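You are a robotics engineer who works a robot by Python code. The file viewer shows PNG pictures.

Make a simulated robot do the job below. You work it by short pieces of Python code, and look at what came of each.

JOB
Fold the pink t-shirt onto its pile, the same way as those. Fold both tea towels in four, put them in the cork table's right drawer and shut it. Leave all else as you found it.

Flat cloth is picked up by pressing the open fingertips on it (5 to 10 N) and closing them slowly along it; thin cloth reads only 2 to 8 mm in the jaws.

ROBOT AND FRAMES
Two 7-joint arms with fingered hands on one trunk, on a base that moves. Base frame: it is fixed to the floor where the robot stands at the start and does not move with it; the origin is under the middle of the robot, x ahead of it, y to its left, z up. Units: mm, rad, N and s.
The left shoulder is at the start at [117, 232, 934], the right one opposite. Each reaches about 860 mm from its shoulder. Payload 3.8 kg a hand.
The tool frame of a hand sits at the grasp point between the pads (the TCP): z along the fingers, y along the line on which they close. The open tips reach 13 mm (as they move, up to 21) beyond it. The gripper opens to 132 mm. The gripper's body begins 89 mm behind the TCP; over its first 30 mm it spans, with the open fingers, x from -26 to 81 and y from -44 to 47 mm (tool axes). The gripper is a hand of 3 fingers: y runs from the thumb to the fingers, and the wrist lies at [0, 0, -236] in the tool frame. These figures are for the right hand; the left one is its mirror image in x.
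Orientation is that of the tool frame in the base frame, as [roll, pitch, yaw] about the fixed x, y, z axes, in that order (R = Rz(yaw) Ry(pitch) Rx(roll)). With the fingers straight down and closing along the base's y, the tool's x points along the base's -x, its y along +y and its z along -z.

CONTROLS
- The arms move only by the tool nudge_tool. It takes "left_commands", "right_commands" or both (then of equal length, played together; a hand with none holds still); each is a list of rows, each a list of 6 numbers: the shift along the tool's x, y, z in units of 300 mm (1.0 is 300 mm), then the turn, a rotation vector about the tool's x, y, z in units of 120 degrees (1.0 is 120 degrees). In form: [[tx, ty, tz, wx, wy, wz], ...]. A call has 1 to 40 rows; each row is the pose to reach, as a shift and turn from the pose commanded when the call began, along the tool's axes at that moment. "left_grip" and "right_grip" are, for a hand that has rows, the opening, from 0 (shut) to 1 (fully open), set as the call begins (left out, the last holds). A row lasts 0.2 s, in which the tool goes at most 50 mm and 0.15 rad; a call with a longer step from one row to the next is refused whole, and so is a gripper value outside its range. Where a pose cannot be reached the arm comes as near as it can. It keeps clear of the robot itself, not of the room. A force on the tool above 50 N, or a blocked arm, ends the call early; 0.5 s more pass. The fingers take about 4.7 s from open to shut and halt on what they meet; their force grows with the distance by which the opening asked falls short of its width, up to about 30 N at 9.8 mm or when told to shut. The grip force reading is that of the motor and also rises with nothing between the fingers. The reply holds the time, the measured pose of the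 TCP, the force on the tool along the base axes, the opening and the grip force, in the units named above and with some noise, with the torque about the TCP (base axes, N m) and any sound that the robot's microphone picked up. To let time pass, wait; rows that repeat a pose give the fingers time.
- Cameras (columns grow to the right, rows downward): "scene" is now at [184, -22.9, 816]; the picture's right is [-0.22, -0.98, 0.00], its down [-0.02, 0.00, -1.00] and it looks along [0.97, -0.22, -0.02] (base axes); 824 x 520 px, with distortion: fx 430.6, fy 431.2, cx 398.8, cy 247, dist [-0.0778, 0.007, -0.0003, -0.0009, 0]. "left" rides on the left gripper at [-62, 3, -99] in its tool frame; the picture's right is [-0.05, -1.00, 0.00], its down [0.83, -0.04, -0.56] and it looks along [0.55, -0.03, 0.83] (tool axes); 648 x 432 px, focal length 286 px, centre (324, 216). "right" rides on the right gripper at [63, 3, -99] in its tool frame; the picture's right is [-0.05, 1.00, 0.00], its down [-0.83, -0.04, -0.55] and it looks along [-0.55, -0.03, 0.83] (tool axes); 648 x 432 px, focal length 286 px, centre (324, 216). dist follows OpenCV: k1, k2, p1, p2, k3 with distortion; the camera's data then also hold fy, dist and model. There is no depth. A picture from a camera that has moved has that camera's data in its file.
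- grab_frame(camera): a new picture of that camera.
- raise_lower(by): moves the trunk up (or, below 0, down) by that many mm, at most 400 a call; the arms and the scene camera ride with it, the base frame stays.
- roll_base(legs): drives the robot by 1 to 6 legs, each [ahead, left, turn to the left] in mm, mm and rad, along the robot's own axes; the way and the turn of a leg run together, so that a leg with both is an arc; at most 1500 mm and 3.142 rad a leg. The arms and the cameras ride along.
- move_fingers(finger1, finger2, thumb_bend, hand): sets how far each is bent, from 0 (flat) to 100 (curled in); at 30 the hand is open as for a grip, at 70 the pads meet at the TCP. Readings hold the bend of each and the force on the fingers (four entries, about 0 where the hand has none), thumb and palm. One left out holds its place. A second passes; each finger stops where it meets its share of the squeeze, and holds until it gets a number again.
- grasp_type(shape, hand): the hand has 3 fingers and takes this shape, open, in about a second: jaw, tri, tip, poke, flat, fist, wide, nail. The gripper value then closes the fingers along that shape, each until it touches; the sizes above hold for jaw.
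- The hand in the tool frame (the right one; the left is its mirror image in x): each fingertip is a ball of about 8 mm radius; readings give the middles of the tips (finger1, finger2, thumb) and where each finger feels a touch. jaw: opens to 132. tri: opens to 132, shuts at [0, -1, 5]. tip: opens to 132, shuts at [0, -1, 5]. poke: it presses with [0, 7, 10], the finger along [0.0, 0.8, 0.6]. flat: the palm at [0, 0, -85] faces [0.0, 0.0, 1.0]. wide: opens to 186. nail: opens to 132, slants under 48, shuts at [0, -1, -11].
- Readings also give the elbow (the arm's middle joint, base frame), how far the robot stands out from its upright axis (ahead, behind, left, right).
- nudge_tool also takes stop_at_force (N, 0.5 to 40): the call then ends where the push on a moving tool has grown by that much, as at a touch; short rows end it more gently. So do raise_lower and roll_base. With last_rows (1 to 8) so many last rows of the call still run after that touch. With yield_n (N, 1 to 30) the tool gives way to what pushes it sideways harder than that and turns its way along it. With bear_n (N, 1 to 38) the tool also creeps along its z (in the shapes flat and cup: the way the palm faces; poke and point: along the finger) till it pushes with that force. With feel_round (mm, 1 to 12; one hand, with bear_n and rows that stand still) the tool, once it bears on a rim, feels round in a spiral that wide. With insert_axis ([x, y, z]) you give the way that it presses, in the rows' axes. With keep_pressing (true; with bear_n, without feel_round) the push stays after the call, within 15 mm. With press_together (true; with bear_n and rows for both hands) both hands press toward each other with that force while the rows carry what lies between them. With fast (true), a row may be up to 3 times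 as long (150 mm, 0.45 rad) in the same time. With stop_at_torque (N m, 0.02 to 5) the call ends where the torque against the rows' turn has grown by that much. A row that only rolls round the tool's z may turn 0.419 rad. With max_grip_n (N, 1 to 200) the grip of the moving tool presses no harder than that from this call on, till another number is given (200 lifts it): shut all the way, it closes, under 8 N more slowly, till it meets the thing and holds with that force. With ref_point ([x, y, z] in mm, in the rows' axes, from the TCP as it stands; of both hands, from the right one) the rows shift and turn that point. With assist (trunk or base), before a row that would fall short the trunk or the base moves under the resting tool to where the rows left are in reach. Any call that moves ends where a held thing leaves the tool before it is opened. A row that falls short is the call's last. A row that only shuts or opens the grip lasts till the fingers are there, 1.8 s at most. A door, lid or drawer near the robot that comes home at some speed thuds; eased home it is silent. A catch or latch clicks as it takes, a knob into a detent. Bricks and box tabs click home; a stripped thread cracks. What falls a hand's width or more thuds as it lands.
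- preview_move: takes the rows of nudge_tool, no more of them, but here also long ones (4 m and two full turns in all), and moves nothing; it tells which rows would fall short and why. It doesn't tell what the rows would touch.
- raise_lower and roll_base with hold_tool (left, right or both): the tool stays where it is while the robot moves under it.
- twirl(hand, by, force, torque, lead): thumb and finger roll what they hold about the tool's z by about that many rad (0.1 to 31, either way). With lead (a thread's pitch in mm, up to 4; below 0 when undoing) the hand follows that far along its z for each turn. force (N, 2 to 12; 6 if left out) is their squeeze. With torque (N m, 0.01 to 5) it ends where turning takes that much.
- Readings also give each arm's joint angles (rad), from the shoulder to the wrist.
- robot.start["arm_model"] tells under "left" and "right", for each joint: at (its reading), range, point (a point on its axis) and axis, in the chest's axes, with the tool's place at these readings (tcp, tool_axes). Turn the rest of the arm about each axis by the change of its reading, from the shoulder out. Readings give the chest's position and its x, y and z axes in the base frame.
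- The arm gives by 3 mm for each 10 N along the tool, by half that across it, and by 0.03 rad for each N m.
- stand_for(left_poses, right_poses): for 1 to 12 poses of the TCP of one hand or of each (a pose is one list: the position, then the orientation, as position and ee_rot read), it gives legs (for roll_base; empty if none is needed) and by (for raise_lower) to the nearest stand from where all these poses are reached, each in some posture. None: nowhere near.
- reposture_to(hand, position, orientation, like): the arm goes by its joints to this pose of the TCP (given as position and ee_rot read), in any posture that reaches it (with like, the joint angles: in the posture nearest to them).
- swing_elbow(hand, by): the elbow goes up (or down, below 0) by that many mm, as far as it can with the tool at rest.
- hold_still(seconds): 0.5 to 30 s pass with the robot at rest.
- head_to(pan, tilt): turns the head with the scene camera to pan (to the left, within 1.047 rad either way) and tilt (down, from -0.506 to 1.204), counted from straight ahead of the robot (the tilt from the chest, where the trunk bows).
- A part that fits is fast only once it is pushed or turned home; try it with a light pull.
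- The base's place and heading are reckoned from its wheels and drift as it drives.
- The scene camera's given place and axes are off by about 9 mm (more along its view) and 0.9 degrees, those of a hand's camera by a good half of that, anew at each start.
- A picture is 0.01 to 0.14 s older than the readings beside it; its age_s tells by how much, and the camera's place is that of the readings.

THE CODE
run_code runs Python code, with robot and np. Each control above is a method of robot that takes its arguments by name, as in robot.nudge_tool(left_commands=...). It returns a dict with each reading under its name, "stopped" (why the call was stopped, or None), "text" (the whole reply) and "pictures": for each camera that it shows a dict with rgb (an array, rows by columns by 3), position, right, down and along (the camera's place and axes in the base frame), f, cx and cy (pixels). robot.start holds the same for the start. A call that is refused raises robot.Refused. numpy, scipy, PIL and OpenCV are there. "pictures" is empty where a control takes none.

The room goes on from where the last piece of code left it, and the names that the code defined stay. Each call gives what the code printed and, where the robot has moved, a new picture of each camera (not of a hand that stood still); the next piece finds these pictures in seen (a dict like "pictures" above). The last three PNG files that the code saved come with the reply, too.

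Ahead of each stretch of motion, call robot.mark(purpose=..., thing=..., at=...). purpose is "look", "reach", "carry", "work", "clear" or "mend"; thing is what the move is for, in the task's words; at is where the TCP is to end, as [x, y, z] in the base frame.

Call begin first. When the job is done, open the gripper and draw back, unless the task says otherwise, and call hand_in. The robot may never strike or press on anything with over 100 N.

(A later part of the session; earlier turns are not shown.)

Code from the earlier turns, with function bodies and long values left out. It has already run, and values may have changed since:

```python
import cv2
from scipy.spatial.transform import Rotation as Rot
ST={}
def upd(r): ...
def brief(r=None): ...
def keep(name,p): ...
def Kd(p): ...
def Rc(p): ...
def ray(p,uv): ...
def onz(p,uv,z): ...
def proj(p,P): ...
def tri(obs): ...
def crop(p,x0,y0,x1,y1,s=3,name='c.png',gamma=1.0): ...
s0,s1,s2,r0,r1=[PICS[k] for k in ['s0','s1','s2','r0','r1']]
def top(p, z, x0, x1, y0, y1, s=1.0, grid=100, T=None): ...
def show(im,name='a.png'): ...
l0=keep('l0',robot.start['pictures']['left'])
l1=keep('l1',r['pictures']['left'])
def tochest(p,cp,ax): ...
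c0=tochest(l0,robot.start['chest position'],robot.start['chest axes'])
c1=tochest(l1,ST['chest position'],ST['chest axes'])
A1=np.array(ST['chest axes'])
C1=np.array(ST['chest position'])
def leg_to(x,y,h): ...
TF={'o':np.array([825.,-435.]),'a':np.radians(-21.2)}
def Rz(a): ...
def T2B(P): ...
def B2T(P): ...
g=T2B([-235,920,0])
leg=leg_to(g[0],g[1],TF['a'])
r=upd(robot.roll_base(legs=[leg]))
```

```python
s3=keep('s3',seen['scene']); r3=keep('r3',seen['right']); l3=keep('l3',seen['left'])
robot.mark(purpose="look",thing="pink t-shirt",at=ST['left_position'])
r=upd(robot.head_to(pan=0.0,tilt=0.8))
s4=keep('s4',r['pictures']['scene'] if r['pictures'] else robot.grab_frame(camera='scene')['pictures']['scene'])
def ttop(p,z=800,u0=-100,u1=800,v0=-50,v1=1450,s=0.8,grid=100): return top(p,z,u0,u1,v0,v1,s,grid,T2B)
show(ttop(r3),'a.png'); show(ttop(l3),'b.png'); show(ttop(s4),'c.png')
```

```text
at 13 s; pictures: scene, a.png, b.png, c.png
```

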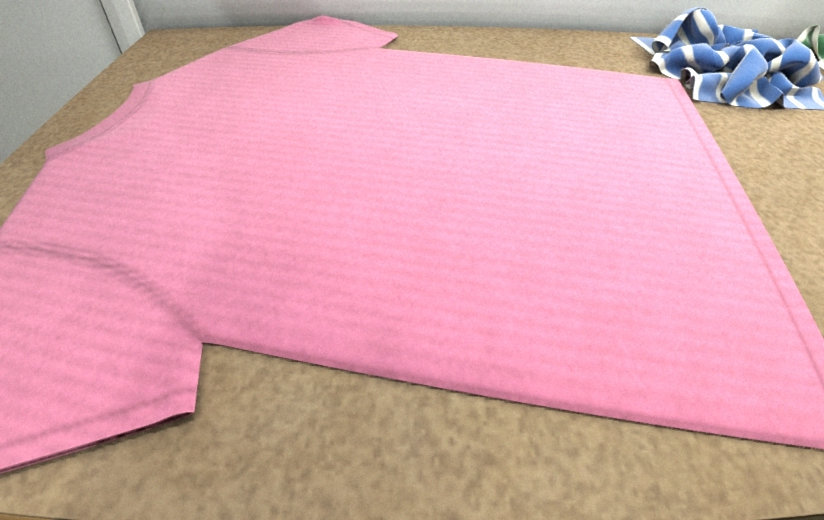

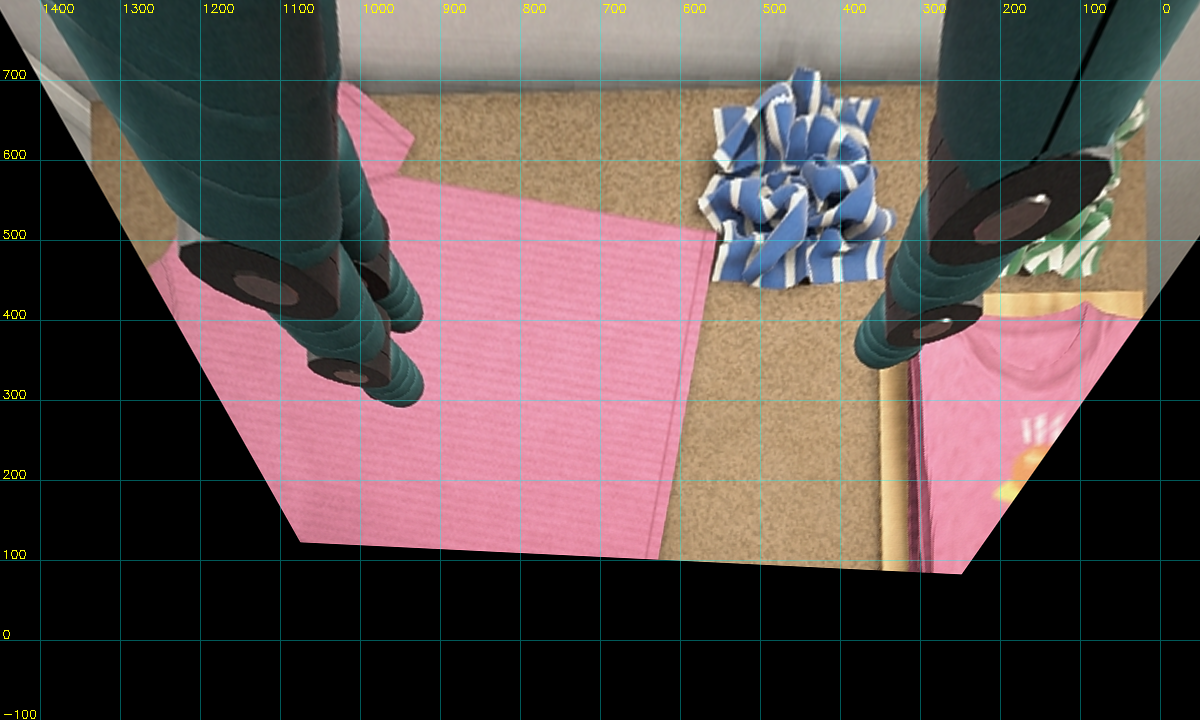

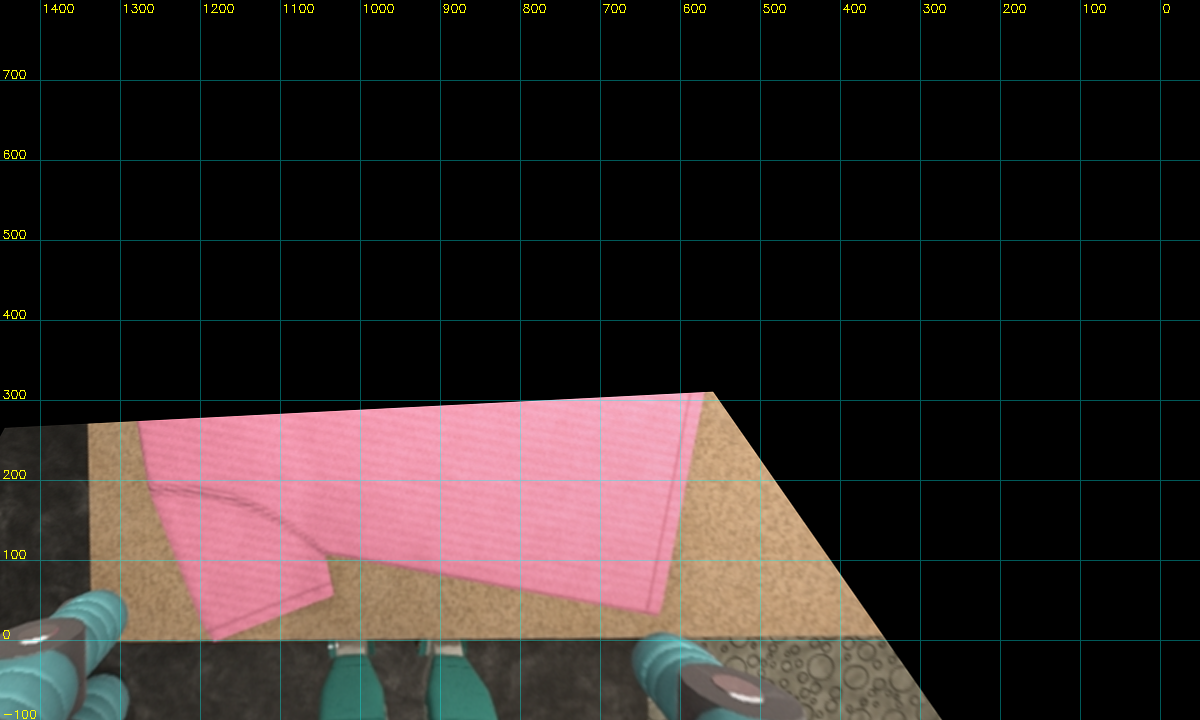

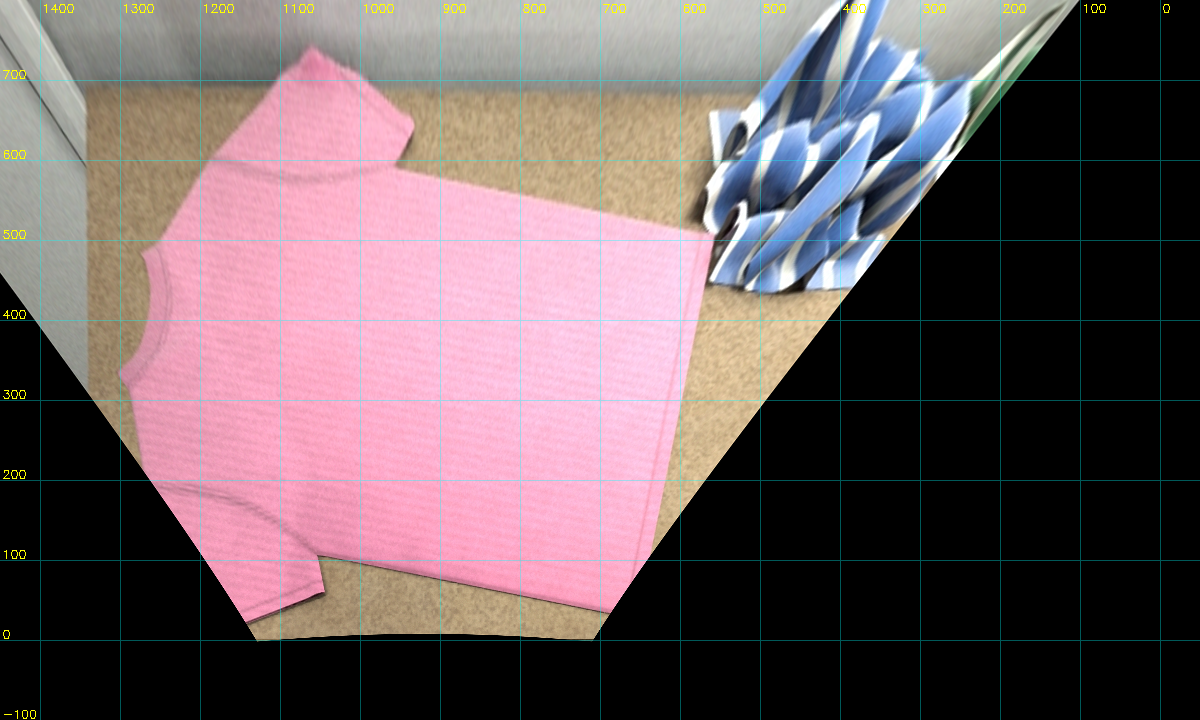

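```python
robot.mark(purpose="look",thing="pile of t-shirts",at=ST['right_position'])
r=upd(robot.head_to(pan=-1.04,tilt=0.5))
s5=keep('s5',robot.grab_frame(camera='scene')['pictures']['scene'])
crop(s5,250,130,620,330,4,'a.png')
crop(r3,0,0,180,310,4,'b.png')
show(np.hstack([ttop(r1,835,-50,500,-50,450,1.2),ttop(s5,835,-50,500,-50,450,1.2)]),'c.png')
```

```text
at 14 s; pictures: scene, a.png, b.png, c.png
```

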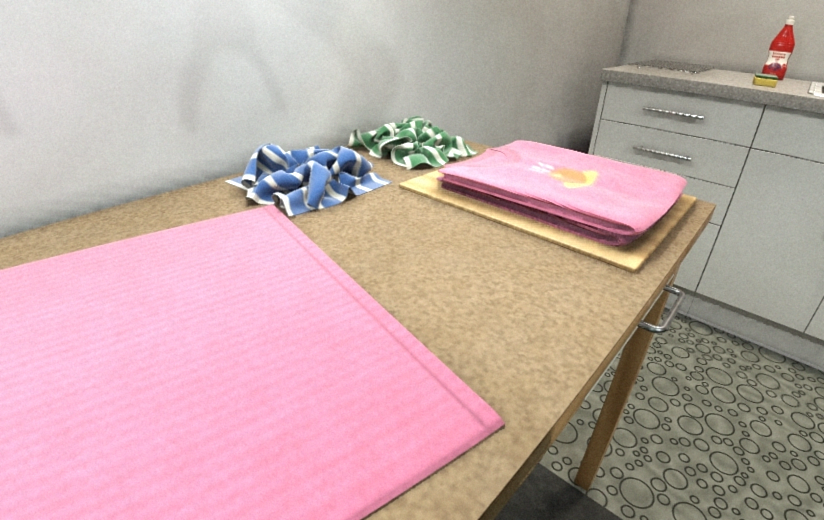

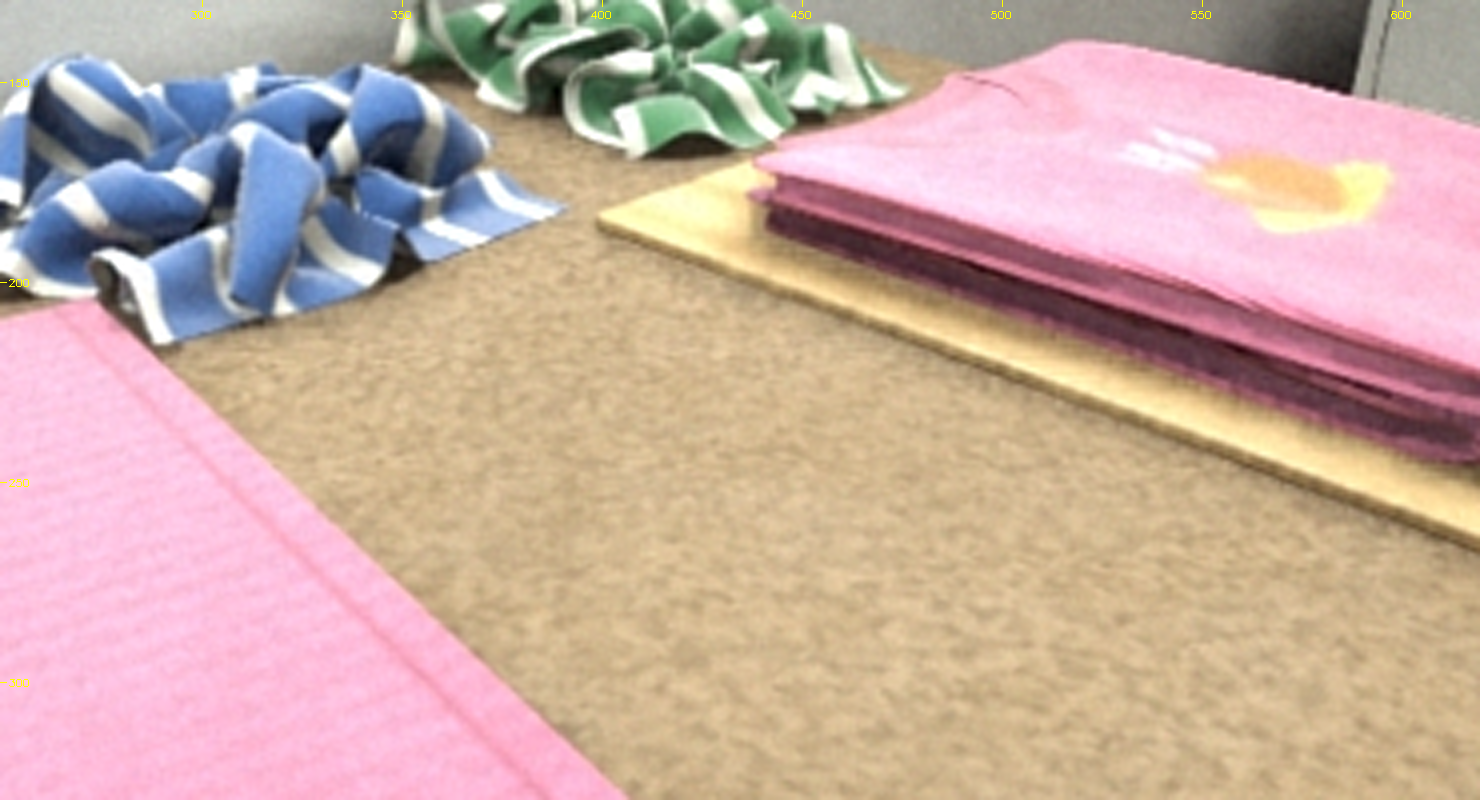

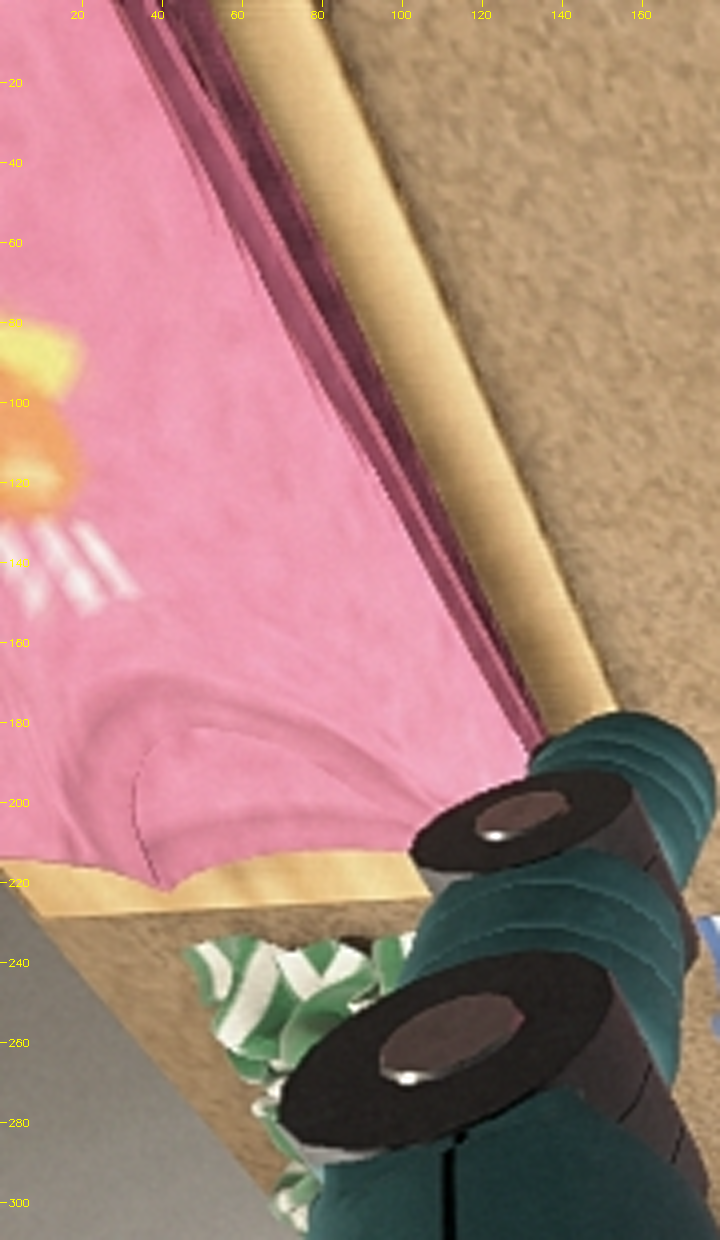

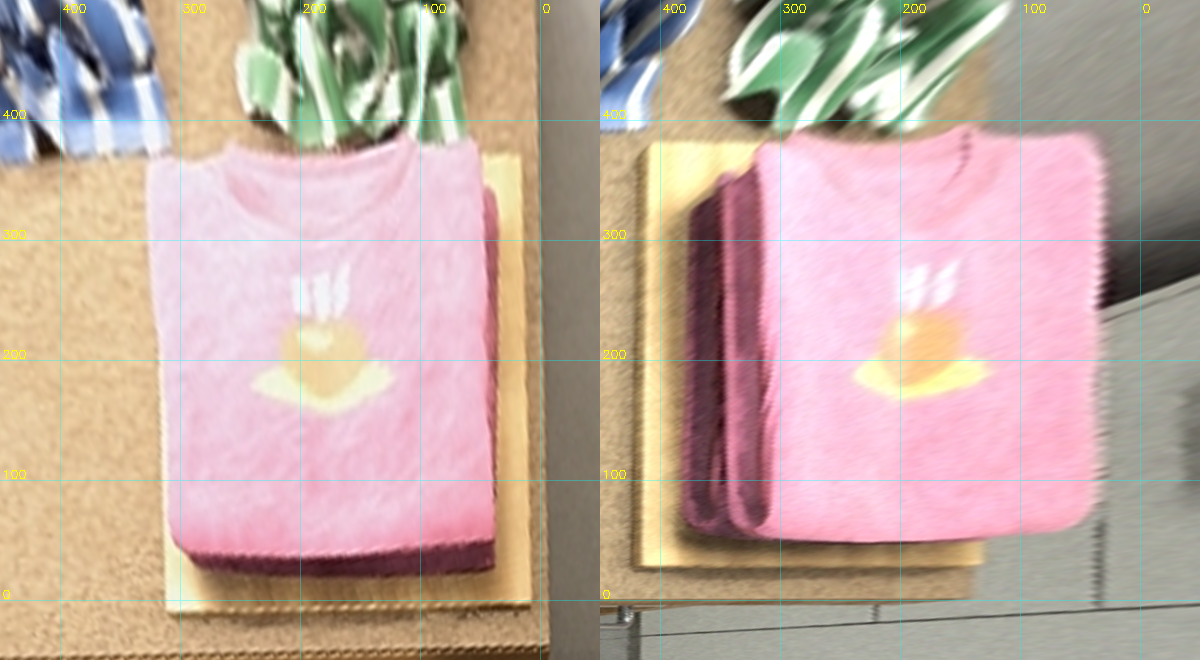

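```python
from scipy.interpolate import CubicSpline, PchipInterpolator
from scipy.spatial.transform import Slerp
def unit(v): v=np.array(v,float); return v/np.linalg.norm(v)
def pose(h): return np.array(ST[h+'_position'],float), Rot.from_euler('xyz',ST[h+'_ee_rot']).as_matrix()
def tpose(h):
    p,R=pose(h); return B2T(p), Rz(-TF['a'])@R
def ori(y,z=(0,0,-1)):
    z=unit(z); y=np.array(list(y)+[0]*(3-len(y)),float); y=unit(y-z*(y@z)); return np.c_[np.cross(y,z),y,z]
def rotv(ax,deg): return Rot.from_rotvec(unit(ax)*np.radians(deg)).as_matrix()
def rows_of(h,poses,start=None):
    p0,R0=start if start is not None else tpose(h)
    return [list(map(float,np.r_[R0.T@(np.array(p)-p0)/300, Rot.from_matrix(R0.T@R).as_rotvec()/np.radians(120)])) for p,R in poses]
def dense(start,wps,m=40):
    # smooth curve through waypoints, equal parameter per waypoint
    P=np.array([start[0]]+[w[0] for w in wps],float); Rs=Rot.from_matrix([start[1]]+[w[1] for w in wps])
    t=np.arange(len(P)); f=PchipInterpolator(t,P) ; sl=Slerp(t,Rs)
    tt=np.linspace(0,len(P)-1,m*(len(P)-1)+1); return f(tt),sl(tt)
def plan(paths,vmax=38,wmax=0.12,ease=True,starts=None):
    D={h:dense((starts or {}).get(h) or tpose(h),w) for h,w in paths.items()}
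    cost=None
    for h,(P,R) in D.items():
        c=np.maximum(np.linalg.norm(np.diff(P,axis=0),axis=1)/vmax,(R[:-1].inv()*R[1:]).magnitude()/wmax)
        cost=c if cost is None else np.maximum(cost,c)
    s=np.r_[0,np.cumsum(cost+1e-9)]; tot=s[-1]
    n=int(np.ceil(tot))+(3 if ease else 0); n=max(n,2)
    w=np.ones(n)
    if ease:
        for i,k in enumerate((0.3,0.55,0.8)):
            if i<n: w[i]=min(w[i],k); w[-1-i]=min(w[-1-i],k)
    while tot/w.sum()>1.02: w=np.insert(w,len(w)//2,1.)
    q=np.cumsum(w)/w.sum()*tot; idx=np.interp(q,s,np.arange(len(s)))
    out={}
    for h,(P,R) in D.items():
        k=np.arange(len(P)); sl=Slerp(k,R); idx=np.clip(idx,0,len(P)-1)
        out[h]=[(np.array([np.interp(i,k,P[:,j]) for j in range(3)]),sl([i]).as_matrix()[0]) for i in idx]
    return out
def cmds(pl,starts=None): return {h+'_commands':rows_of(h,ps,(starts or {}).get(h)) for h,ps in pl.items()}
def preview(pl):
    n=max(len(v) for v in pl.values())
    if n>40:
        ii=np.unique(np.linspace(0,n-1,40).round().astype(int)); pl={h:[v[i] for i in ii] for h,v in pl.items()}
    r=robot.preview_move(**cmds(pl)); print(r['text']); return r
def state():
    o=f"t={ST['time_s']} stopped={ST['stopped']} "
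    for h in('left','right'):
        p,R=tpose(h); o+=f"\n {h}: {p.round(1)} y={R[:,1].round(2)} z={R[:,2].round(2)} F={(Rz(-TF['a'])@np.array(ST[h+'_wrist_force'])).round(1)} gap={ST[h+'_finger_gap']} gf={ST[h+'_gripper_force']} ff={ST[h+'_finger forces']} q={ST[h+'_joint angles']} elb={B2T(ST[h+'_elbow']).round()}"
    x,y,a=ST['robot x, y, heading']; o+=f"\n base {B2T([x,y,0])[:2].round()} {np.degrees(a-TF['a']):.1f} chest {B2T(ST['chest position']).round()}"
    print(o)
def run(pl,starts=None,**kw):
    n=max(len(v) for v in pl.values()); r=None
    for i in range(0,n,40):
        part={h:v[i:i+40] for h,v in pl.items()}
        st=starts if i==0 else {h:v[i-1] for h,v in pl.items()}
        r=upd(robot.nudge_tool(**cmds(part,st),**kw))
        if r['stopped']: print('STOPPED',r['stopped']); break
    extra=[l for l in r['text'].split('\n') if not any(l.startswith(k) for k in('time_s','left_','right_','trunk','robot x','stands','chest','head'))]
    if extra: print('\n'.join(extra))
    return r
def mark(purpose,thing,at): robot.mark(purpose=purpose,thing=thing,at=[float(x) for x in T2B(at)])
# shirt frame
SH=np.array([272.,593.]); ang=np.radians(10.6)
ea=np.array([np.sin(ang),np.cos(ang),0]); eb=np.array([np.cos(ang),-np.sin(ang),0])
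def S(a,b,z): return np.r_[SH,z]+a*ea+b*eb
RR=ori(-eb); RL=ori(0.45*ea-0.89*eb)
pR=S(18,-211,900); pL=S(553,-292,900)
print(pR,pL); state()
pl=plan({'left':[(pL,RL)],'right':[(pR,RR)]}); print(len(pl['left']))
# whole sequence preview
dR=Rz(ang)
seq={'left':[(pL,RL),(S(544,-275,812),RL),(np.array([-75,1131,835.]),dR@RL),(np.array([62,1131,930.]),rotv((0,1,0),15)@dR@RL),(np.array([195,1131,830.]),rotv((0,1,0),30)@dR@RL)],
 'right':[(pR,RR),(S(18,-192,812),RR),(np.array([8,607,825.]),dR@RR),(np.array([62,607,860.]),rotv((0,1,0),15)@dR@RR),(np.array([115,607,825.]),rotv((0,1,0),30)@dR@RR)]}
_=preview(plan(seq))
print('shelf unit',[B2T(x[0]).round() for x in [tri([(s0,(499,451)),(s2,(621,421)),(r1,(290,210))]),tri([(s0,(66,412)),(s2,(257,318))])]])
```

```text
[ 67.91176564 649.50657126 900.        ] [  86.70797494 1190.27704246  900.        ]
t=14.3 stopped=None 
 left: [ 195.3 1001.9 1190.4] y=[ 0.    1.   -0.01] z=[ 0.   -0.01 -1.  ] F=[-0.   0.1  0.1] gap=131.8 gf=0.1 ff=[0.0, 0.0, 0.0, 0.0, 0.0, 0.1] q=[1.922, 0.803, -1.068, 1.524, -1.237, 1.899, -0.344] elb=[  75. 1256. 1320.]
 right: [ 191.5  659.8 1158.1] y=[-0.  1. -0.] z=[ 0. -0. -1.] F=[ 0.  -0.1 -0.1] gap=131.8 gf=0.1 ff=[0.0, 0.0, 0.0, 0.0, 0.0, 0.0] q=[1.639, 1.269, -0.93, 1.73, 1.862, -1.941, -0.656] elb=[   2.  460. 1279.]
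 base [-236.  925.] 0.2 chest [-254.  927. 1184.]
15
left hand would fall short: row 20, 21, 22, 23 (row 20: joint 4 at its end (1 is at the shoulder); short by 22.0 mm and 0.017 rad; another posture of the arm reaches the last pose; with assist the robot looks for a place from which the rows are in reach)
left fingertips at the last pose, as now bent (base frame): [[1380.0, 610.0, 856.0], [1364.0, 593.0, 862.0], [1456.0, 497.0, 793.0]]
right fingertips at the last pose, as now bent (base frame): [[1085.0, 102.0, 858.0], [1094.0, 125.0, 858.0], [1210.0, 67.0, 784.0]]
shelf unit [array([ 73.,  72., 420.]), array([ 230., 1240.,  328.])]
at 14 s; pictures: scene
```

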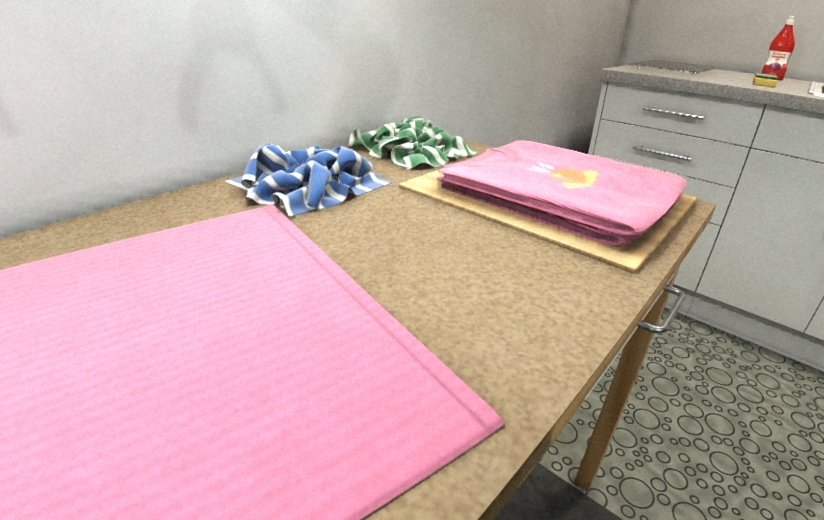

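```python
mark("reach","pink t-shirt",S(553,-292,815))
upd(robot.head_to(pan=0.0,tilt=0.8))
pR=S(18,-211,870); pL=S(553,-292,870)
pl=plan({'left':[(pL,RL)],'right':[(pR,RR)]},vmax=32,wmax=0.11)
r=run(pl,left_grip=0.31,right_grip=0.31); state()
print(r['left_fingertips'],r['right_fingertips'],r['left_bend'])
```

```text
left joints allow a turn about the tool's z of: [3.491, -2.443]
right joints allow a turn about the tool's z of: [4.887, -1.222]
t=19.4 stopped=None 
 left: [  86.7 1189.8  870.9] y=[-0.79  0.61 -0.  ] z=[ 0. -0. -1.] F=[ 0.1 -0.1  0.4] gap=40.9 gf=0.1 ff=[0.0, 0.1, 0.0, 0.0, 0.0, 0.0] q=[1.302, 1.393, -1.464, 2.283, -1.756, 1.225, 0.548] elb=[ -42. 1439. 1212.]
 right: [ 67.5 649.9 870.3] y=[-0.98  0.18 -0.  ] z=[ 0.  0. -1.] F=[ 0.6 -0.3  0.4] gap=41.2 gf=0.1 ff=[0.1, 0.0, 0.1, 0.1, 0.1, 0.0] q=[1.061, 1.447, -1.218, 2.344, 1.353, -1.304, -1.782] elb=[ -71.  397. 1191.]
 base [-236.  925.] 0.2 chest [-254.  927. 1184.]
[[-11.3, 27.9, 5.0], [11.9, 28.9, 5.2], [-0.4, -30.1, 4.0]] [[11.8, 28.2, 4.5], [-11.4, 27.2, 4.7], [0.2, -29.1, 4.3]] [58.0, 58.0, 57.0]
at 19 s; pictures: scene, right, left
```

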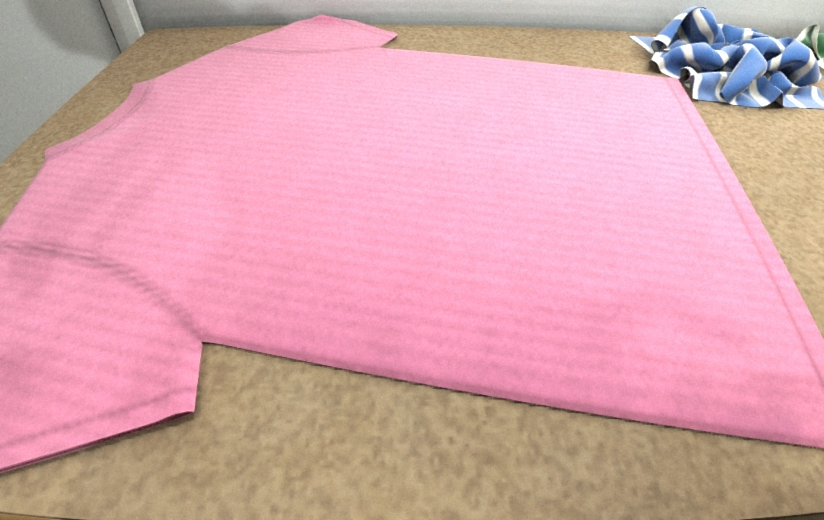

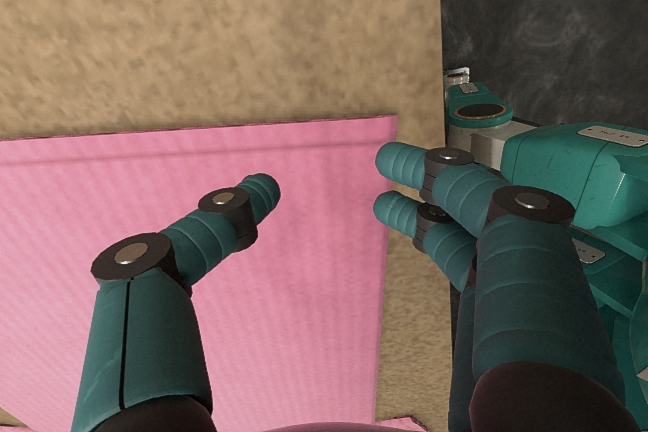

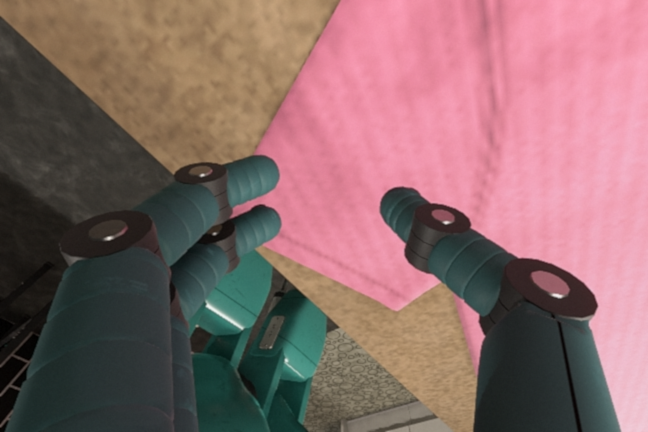

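```python
r4=keep('r4',seen['right']); l4=keep('l4',seen['left'])
def tips(h):
    p,R=pose(h); return np.array(ST[h+'_fingertips'])@R.T+p
def drawtips(p,h,s=3,box=(220,120,460,260)):
    x0,y0,x1,y1=box; im=cv2.resize(p['rgb'][y0:y1,x0:x1],None,fx=s,fy=s,interpolation=cv2.INTER_CUBIC)
    for t in tips(h):
        uv=proj(p,t)[0]; rad=p['f']*8/((t-p['position'])@np.array(p['along']))
        cv2.circle(im,(int((uv[0]-x0+.5)*s),int((uv[1]-y0+.5)*s)),int(rad*s),(255,255,0),1)
        print(h,uv.round(1),round(rad,1))
    return im
show(np.hstack([drawtips(r4,'right'),drawtips(l4,'left')]),'a.png')
def overlay(im,pts,u1,v1,s,col=(255,255,0),rad=8):
    for P in pts: cv2.circle(im,(int(round((v1-P[1])*s)),int(round((u1-P[0])*s))),int(rad*s),col,1)
    return im
a=overlay(ttop(r4,802,-40,180,540,760,3,20),B2T(tips('right')),180,760,3)
b=overlay(ttop(l4,802,-40,180,1080,1300,3,20),B2T(tips('left')),180,1300,3)
show(np.hstack([b,a]),'b.png')
```

```text
right [396.5 174.5] 20.2
right [389.4 222.2] 18.1
right [258.2 205.8] 18.9
left [255.  175.6] 20.1
left [257.1 222.9] 18.0
left [394.8 206.6] 18.9
at 19 s; pictures: a.png, b.png
```

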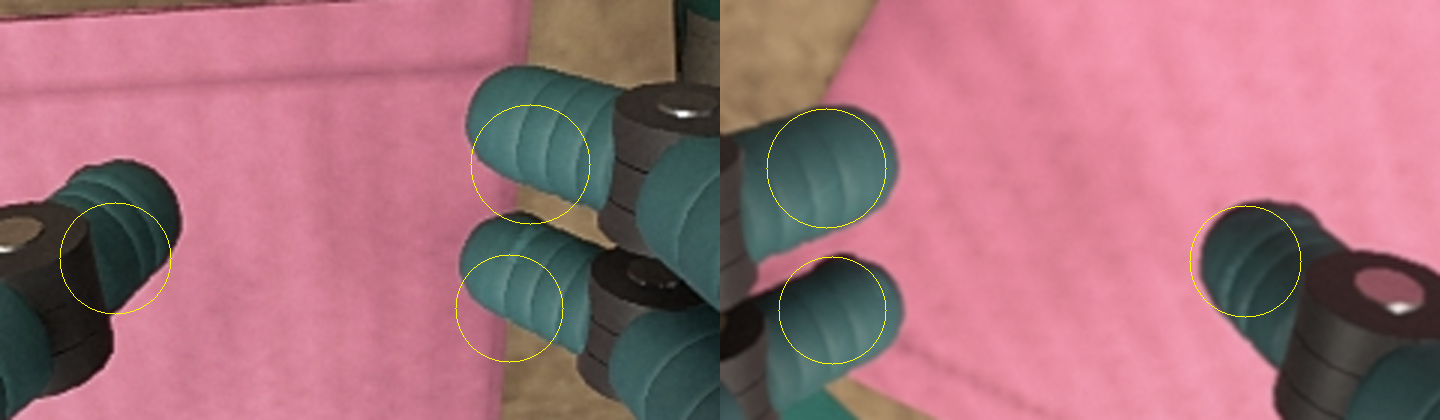

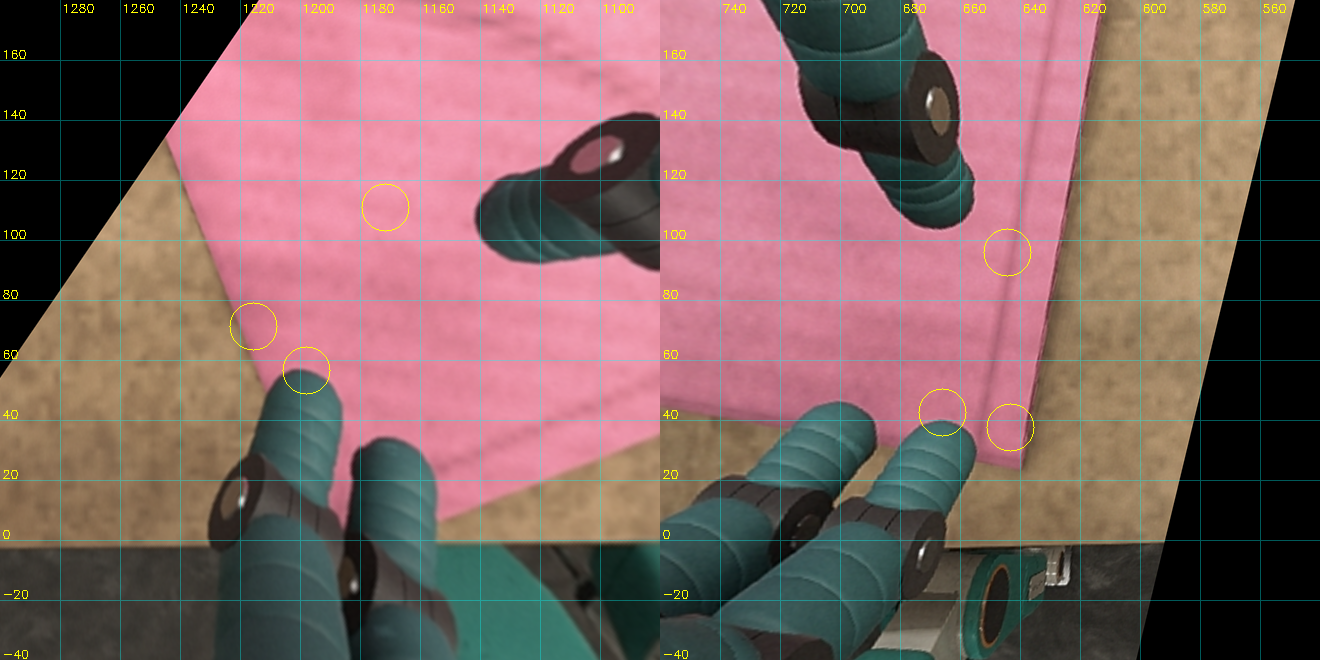

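```python
CAL={'right':dict(t=np.array([-0.2,4.8,0.]),w=np.radians([-0.35,0,0])),'left':dict(t=np.array([-1.6,0.5,0.]),w=np.radians([0,-0.1,0])),'scene':dict(t=np.zeros(3),w=np.zeros(3))}
def cal(p,cam):
    q=dict(p); R=Rc(p); q['position']=np.array(p['position'])+R@CAL[cam]['t']
    R2=R@Rot.from_rotvec(CAL[cam]['w']).as_matrix(); q['right'],q['down'],q['along']=R2.T; return q
r4c=cal(r4,'right'); l4c=cal(l4,'left')
print(proj(r4c,tips('right')).round(1),proj(l4c,tips('left')).round(1))
print('hem corner',B2T(onz(r4c,(397,115),802)).round(1),B2T(onz(r4c,(0,141),802)).round(1),B2T(onz(r4c,(375,415),802)).round(1))
print('tri hem corner',B2T(tri([(r4c,(397,115)),(cal(l3,'left'),(514,180))])[0]), 'lower cuff',B2T(tri([(l4c,(398,310)),(cal(l3,'left'),(301,159)),(s4,(194,411))])[0]))
hc=B2T(onz(r4c,(397,115),802)); hc[2]=0
pR=hc+24*ea+(7+28)*eb+[0,0,826]
pL=tpose('left')[0]; pL[2]=826; pL[:2]+=[-2,-4]
print(pR,pL)
pl=plan({'left':[(pL,RL)],'right':[(pR,RR)]},vmax=20)
r=run(pl); state()
z6=[[0,0,0,0,0,0]]
r=upd(robot.nudge_tool(left_commands=z6*8,right_commands=z6*8,bear_n=7)); state(); print(r['text'][-300:])
```

```text
[[397.  160.5]
 [389.9 209.6]
 [258.6 192.8]] [[259.6 174.4]
 [261.2 221.7]
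 [399.1 205.4]]
hem corner [ 24.6 645.8 802. ] [261.7 604.8 802. ] [  91.3 1038.6  802. ]
tri hem corner [ 31.76128111 640.96364251 811.7       ] lower cuff [  57.76158005 1037.39495366  809.7       ]
[ 63.41765441 662.94552888 826.        ] [  84.71557071 1185.7781431   826.        ]
left joints allow a turn about the tool's z of: [3.665, -2.443]
right joints allow a turn about the tool's z of: [5.061, -1.222]
t=21.0 stopped=None 
 left: [  84.8 1186.   825.9] y=[-0.79  0.61  0.  ] z=[-0.01 -0.   -1.  ] F=[-0.1 -0.1  0.3] gap=40.9 gf=0.0 ff=[0.0, 0.0, 0.0, 0.0, 0.0, 0.1] q=[1.218, 1.316, -1.499, 2.224, -1.861, 1.18, 0.571] elb=[ -32. 1432. 1184.]
 right: [ 63.8 662.8 826.3] y=[-0.98  0.18 -0.  ] z=[ 0.  0. -1.] F=[ 0.3  0.  -0.1] gap=41.2 gf=0.1 ff=[0.0, 0.1, 0.0, 0.0, 0.0, 0.0] q=[0.991, 1.351, -1.269, 2.306, 1.216, -1.276, -1.728] elb=[ -58.  406. 1158.]
 base [-236.  925.] 0.2 chest [-254.  927. 1184.]
t=23.1 stopped=None 
 left: [  85.2 1185.9  818.2] y=[-0.79  0.61 -0.  ] z=[ 0. -0. -1.] F=[1.  1.1 7.3] gap=40.9 gf=0.1 ff=[0.1, 0.0, 0.0, 0.1, 0.1, 0.0] q=[1.201, 1.307, -1.504, 2.215, -1.885, 1.168, 0.576] elb=[ -31. 1433. 1179.]
 right: [ 63.6 663.  816.4] y=[-0.98  0.18  0.  ] z=[-0. -0. -1.] F=[-0.2 -0.8  7.7] gap=40.5 gf=0.0 ff=[0.0, 0.1, 0.0, 0.1, 0.0, 0.0] q=[0.977, 1.33, -1.281, 2.286, 1.192, -1.272, -1.726] elb=[ -55.  408. 1151.]
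 base [-236.  925.] 0.2 chest [-255.  927. 1184.]
, -1.222]
trunk travel left (down, up): [-482.0, 0.0]
robot x, y, heading: [939.7, 512.5, -0.367]
stands out: [380.0, 280.0, 580.0, 590.0]
chest position: [922.4, 521.1, 1183.7]
chest axes: [[0.927, -0.3557, -0.1186], [0.3582, 0.9336, -0.0001], [0.1108, -0.0424, 0.9929]]
head pan, tilt: [0.0, 0.799]
at 23 s; pictures: scene, right, left
```

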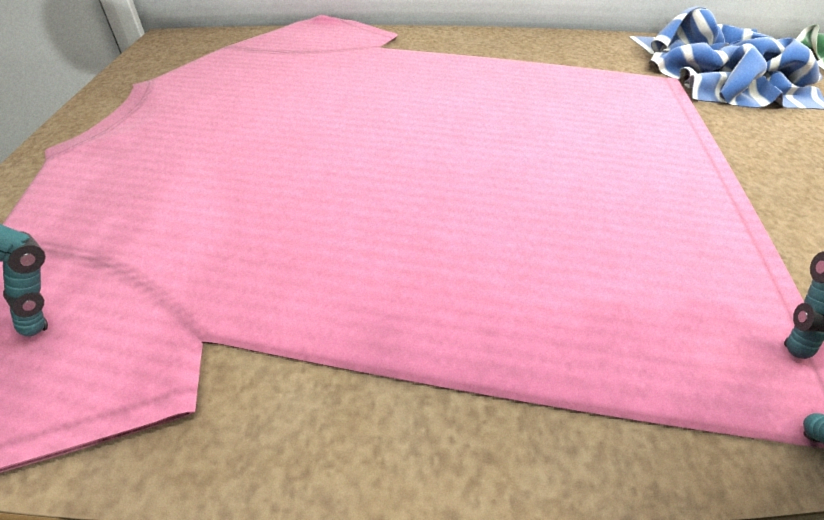

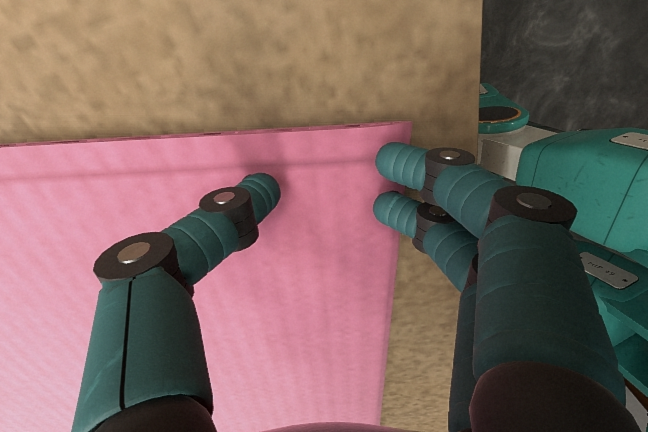

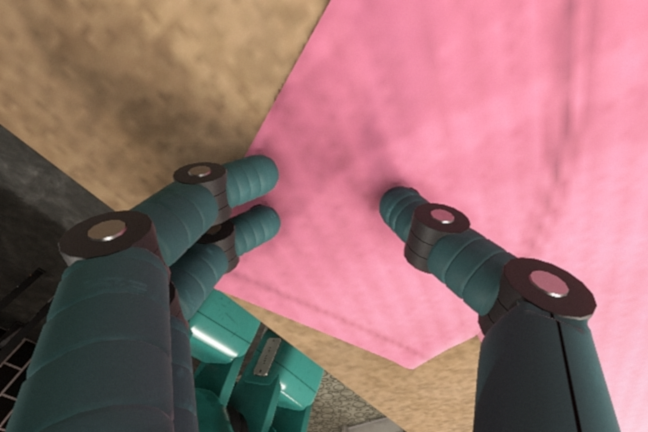

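```python
mark("work","pink t-shirt",tpose('left')[0])
def shutrows(shift,gap=41,extra=4):
    n=int(np.ceil(gap/28/0.2)); return [[0,shift*min(1,(i+1)/n)/300,0,0,0,0] for i in range(n+extra)]
rw=shutrows(-17)
r=upd(robot.nudge_tool(left_commands=rw,right_commands=rw,left_grip=0,right_grip=0,bear_n=7)); state(); print(r['left_fingertips'],r['right_fingertips'])
```

```text
t=26.2 stopped=None 
 left: [  97.8 1175.5  817. ] y=[-0.79  0.61  0.  ] z=[-0. -0. -1.] F=[ 0.1 -0.1  1.2] gap=9.2 gf=30.0 ff=[0.0, 0.0, 0.1, 0.0, 0.0, 0.0] q=[1.215, 1.257, -1.494, 2.166, -1.864, 1.185, 0.571] elb=[ -19. 1423. 1173.]
 right: [ 80.2 659.6 815. ] y=[-0.98  0.18 -0.  ] z=[ 0.   -0.01 -1.  ] F=[-0.3 -0.6  7.6] gap=6.2 gf=29.7 ff=[0.1, 0.0, 0.0, 0.1, 0.0, 0.0] q=[0.993, 1.312, -1.276, 2.229, 1.216, -1.274, -1.77] elb=[ -50.  411. 1150.]
 base [-236.  925.] 0.2 chest [-255.  927. 1184.]
[[-12.3, -0.5, -2.5], [12.4, -0.6, 2.7], [0.3, -11.5, 1.1]] [[12.4, 15.2, 5.3], [-12.0, 16.2, 2.3], [0.4, 3.3, -0.2]]
at 26 s; pictures: scene, right, left
```

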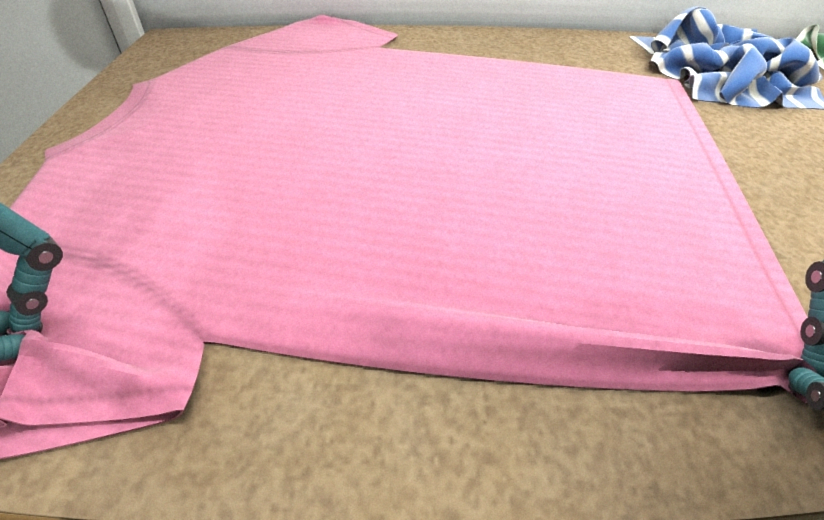

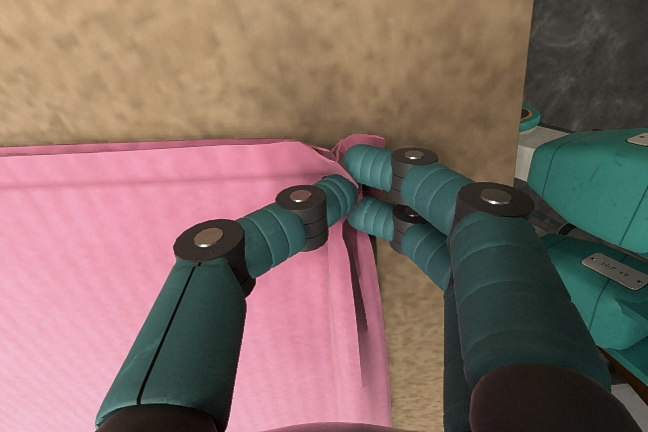

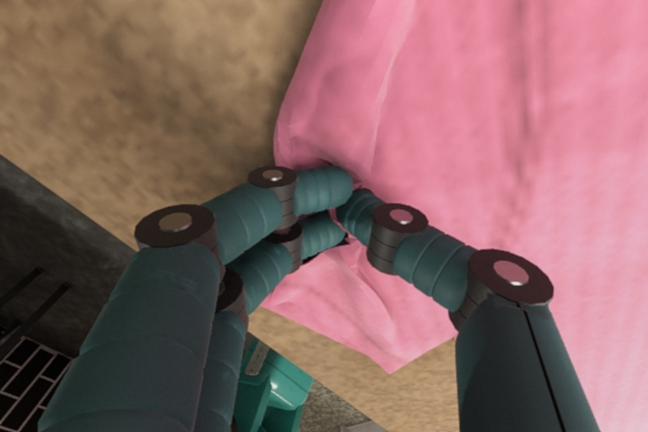

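```python
def up(h,d): p,R=tpose(h); return (p+np.array(d,float),R)
pl=plan({'left':[up('left',(-22,-4,32))],'right':[up('right',(-12,-6,22))]},vmax=9)
r=run(pl); state(); print(r['left_fingertips'],r['right_fingertips'])
def cam(c): return cal(robot.grab_frame(camera=c)['pictures'][c],c)
def zoom(p,box,s): x0,y0,x1,y1=box; return cv2.resize(p['rgb'][y0:y1,x0:x1],None,fx=s,fy=s,interpolation=cv2.INTER_CUBIC)
def hands(name='h.png',box=(220,90,460,300),s=3): show(np.hstack([zoom(cam('left'),box,s),zoom(cam('right'),box,s)]),name)
hands()
```

```text
left joints allow a turn about the tool's z of: [3.665, -2.443]
right joints allow a turn about the tool's z of: [4.887, -1.222]
t=32.9 stopped=None 
 left: [  75.9 1171.5  847.5] y=[-0.79  0.61  0.  ] z=[-0. -0. -1.] F=[ 0.4 -0.4  0. ] gap=6.4 gf=30.0 ff=[0.0, 0.0, 0.1, 0.0, 0.1, 0.0] q=[1.246, 1.316, -1.464, 2.29, -1.834, 1.234, 0.63] elb=[ -29. 1430. 1190.]
 right: [ 67.9 652.7 833.6] y=[-0.98  0.18 -0.  ] z=[ 0.   -0.01 -1.  ] F=[1.1 0.8 0.1] gap=5.5 gf=29.7 ff=[0.0, 0.1, 0.0, 0.0, 0.1, 0.0] q=[0.998, 1.379, -1.255, 2.299, 1.246, -1.278, -1.763] elb=[ -63.  403. 1166.]
 base [-236.  925.] 0.2 chest [-254.  927. 1184.]
[[-11.8, -0.6, -0.8], [11.5, 0.0, 3.2], [0.3, -11.5, 1.1]] [[12.4, 15.2, 5.3], [-12.0, 16.2, 2.3], [0.4, 3.3, -0.2]]
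at 33 s; pictures: scene, right, left, h.png
```

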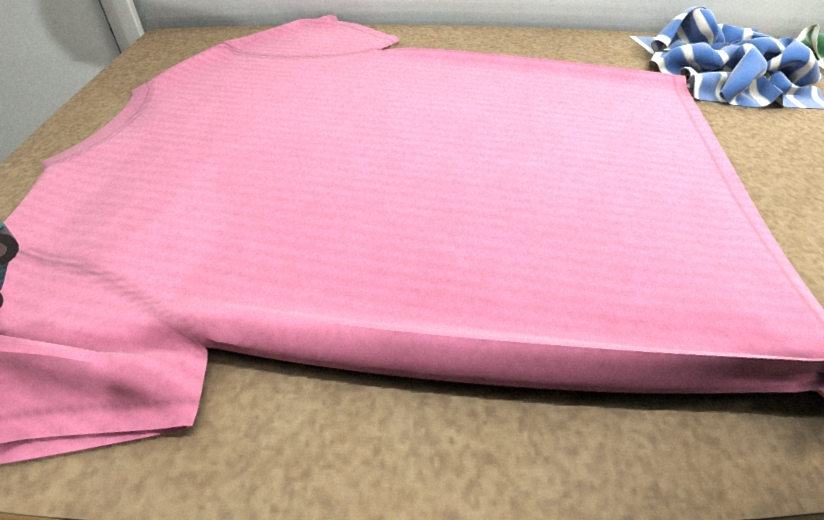

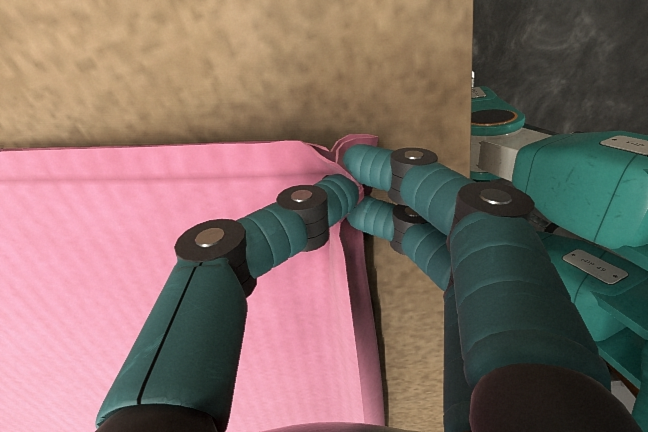

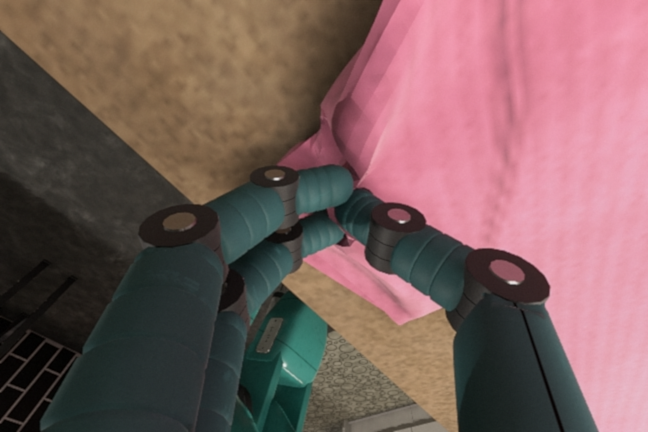

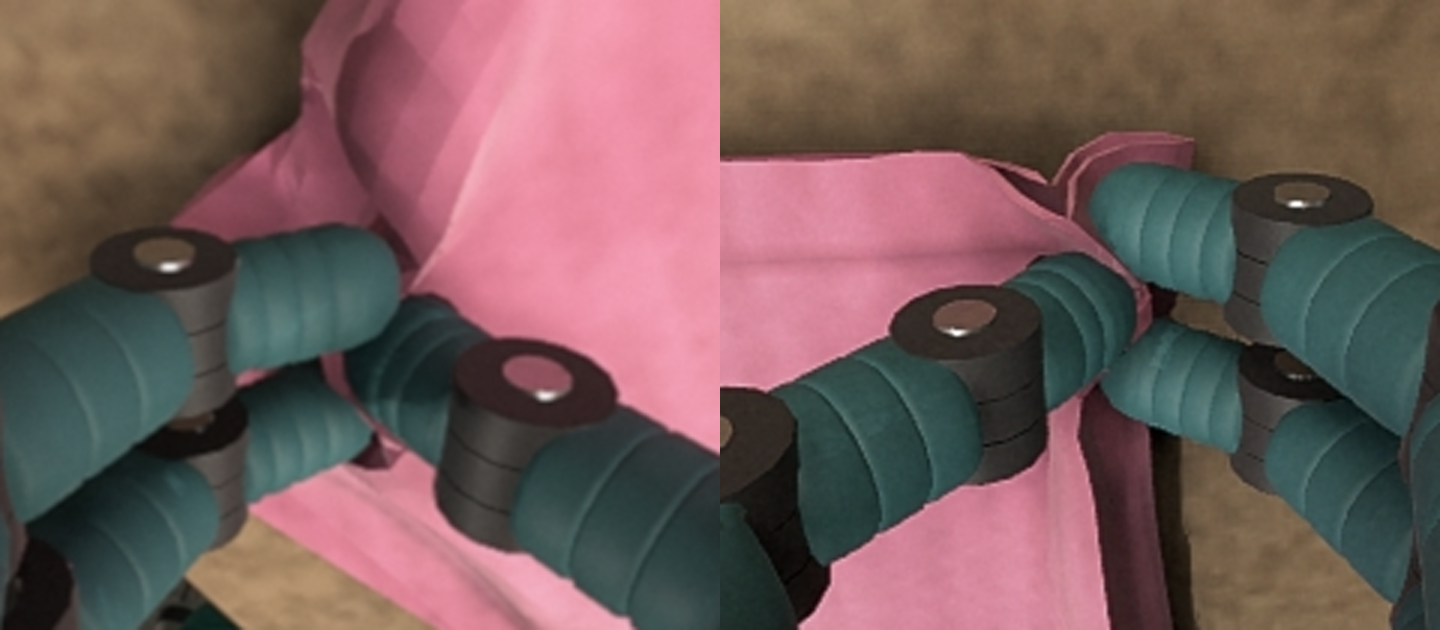

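```python
dR=Rz(ang)
RL1=rotv((0,1,0),18)@dR@RL; RR1=dR@RR
pl=plan({'left':[(np.array([-76,1129,835.]),RL1)],'right':[(np.array([20,604,826.]),RR1)]},vmax=14)
mark("work","pink t-shirt",[-76,1129,835])
preview(pl)
r=run(pl); state()
s=cam('scene'); show(ttop(s,804,-50,750,400,1400,1.0,50),'a.png')
```

```text
every row is in reach
left fingertips at the last pose, as now bent (base frame): [[1171.0, 653.0, 835.0], [1153.0, 637.0, 833.0], [1169.0, 637.0, 831.0]]
right fingertips at the last pose, as now bent (base frame): [[1044.0, 115.0, 821.0], [1052.0, 138.0, 824.0], [1058.0, 123.0, 826.0]]
left joints allow a turn about the tool's z of: [4.014, -1.92]
right joints allow a turn about the tool's z of: [5.061, -1.047]
t=36.6 stopped=None 
 left: [ -75.8 1129.1  835. ] y=[-0.85  0.45  0.27] z=[-0.31  0.   -0.95] F=[ 1.  -1.1 -0.1] gap=6.2 gf=30.1 ff=[0.0, 0.0, 0.1, 0.0, 0.0, 0.0] q=[1.147, 1.183, -1.518, 2.499, -1.761, 1.321, 1.079] elb=[ -13. 1414. 1147.]
 right: [ 19.6 604.2 825.7] y=[-1. -0. -0.] z=[ 0.    0.01 -1.  ] F=[0.3 1.3 0.1] gap=5.5 gf=29.9 ff=[0.1, 0.0, 0.1, 0.0, 0.0, 0.1] q=[0.881, 1.593, -1.295, 2.402, 1.19, -1.117, -2.025] elb=[-121.  378. 1201.]
 base [-236.  925.] 0.2 chest [-255.  927. 1184.]
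at 37 s; pictures: scene, right, left, a.png
```

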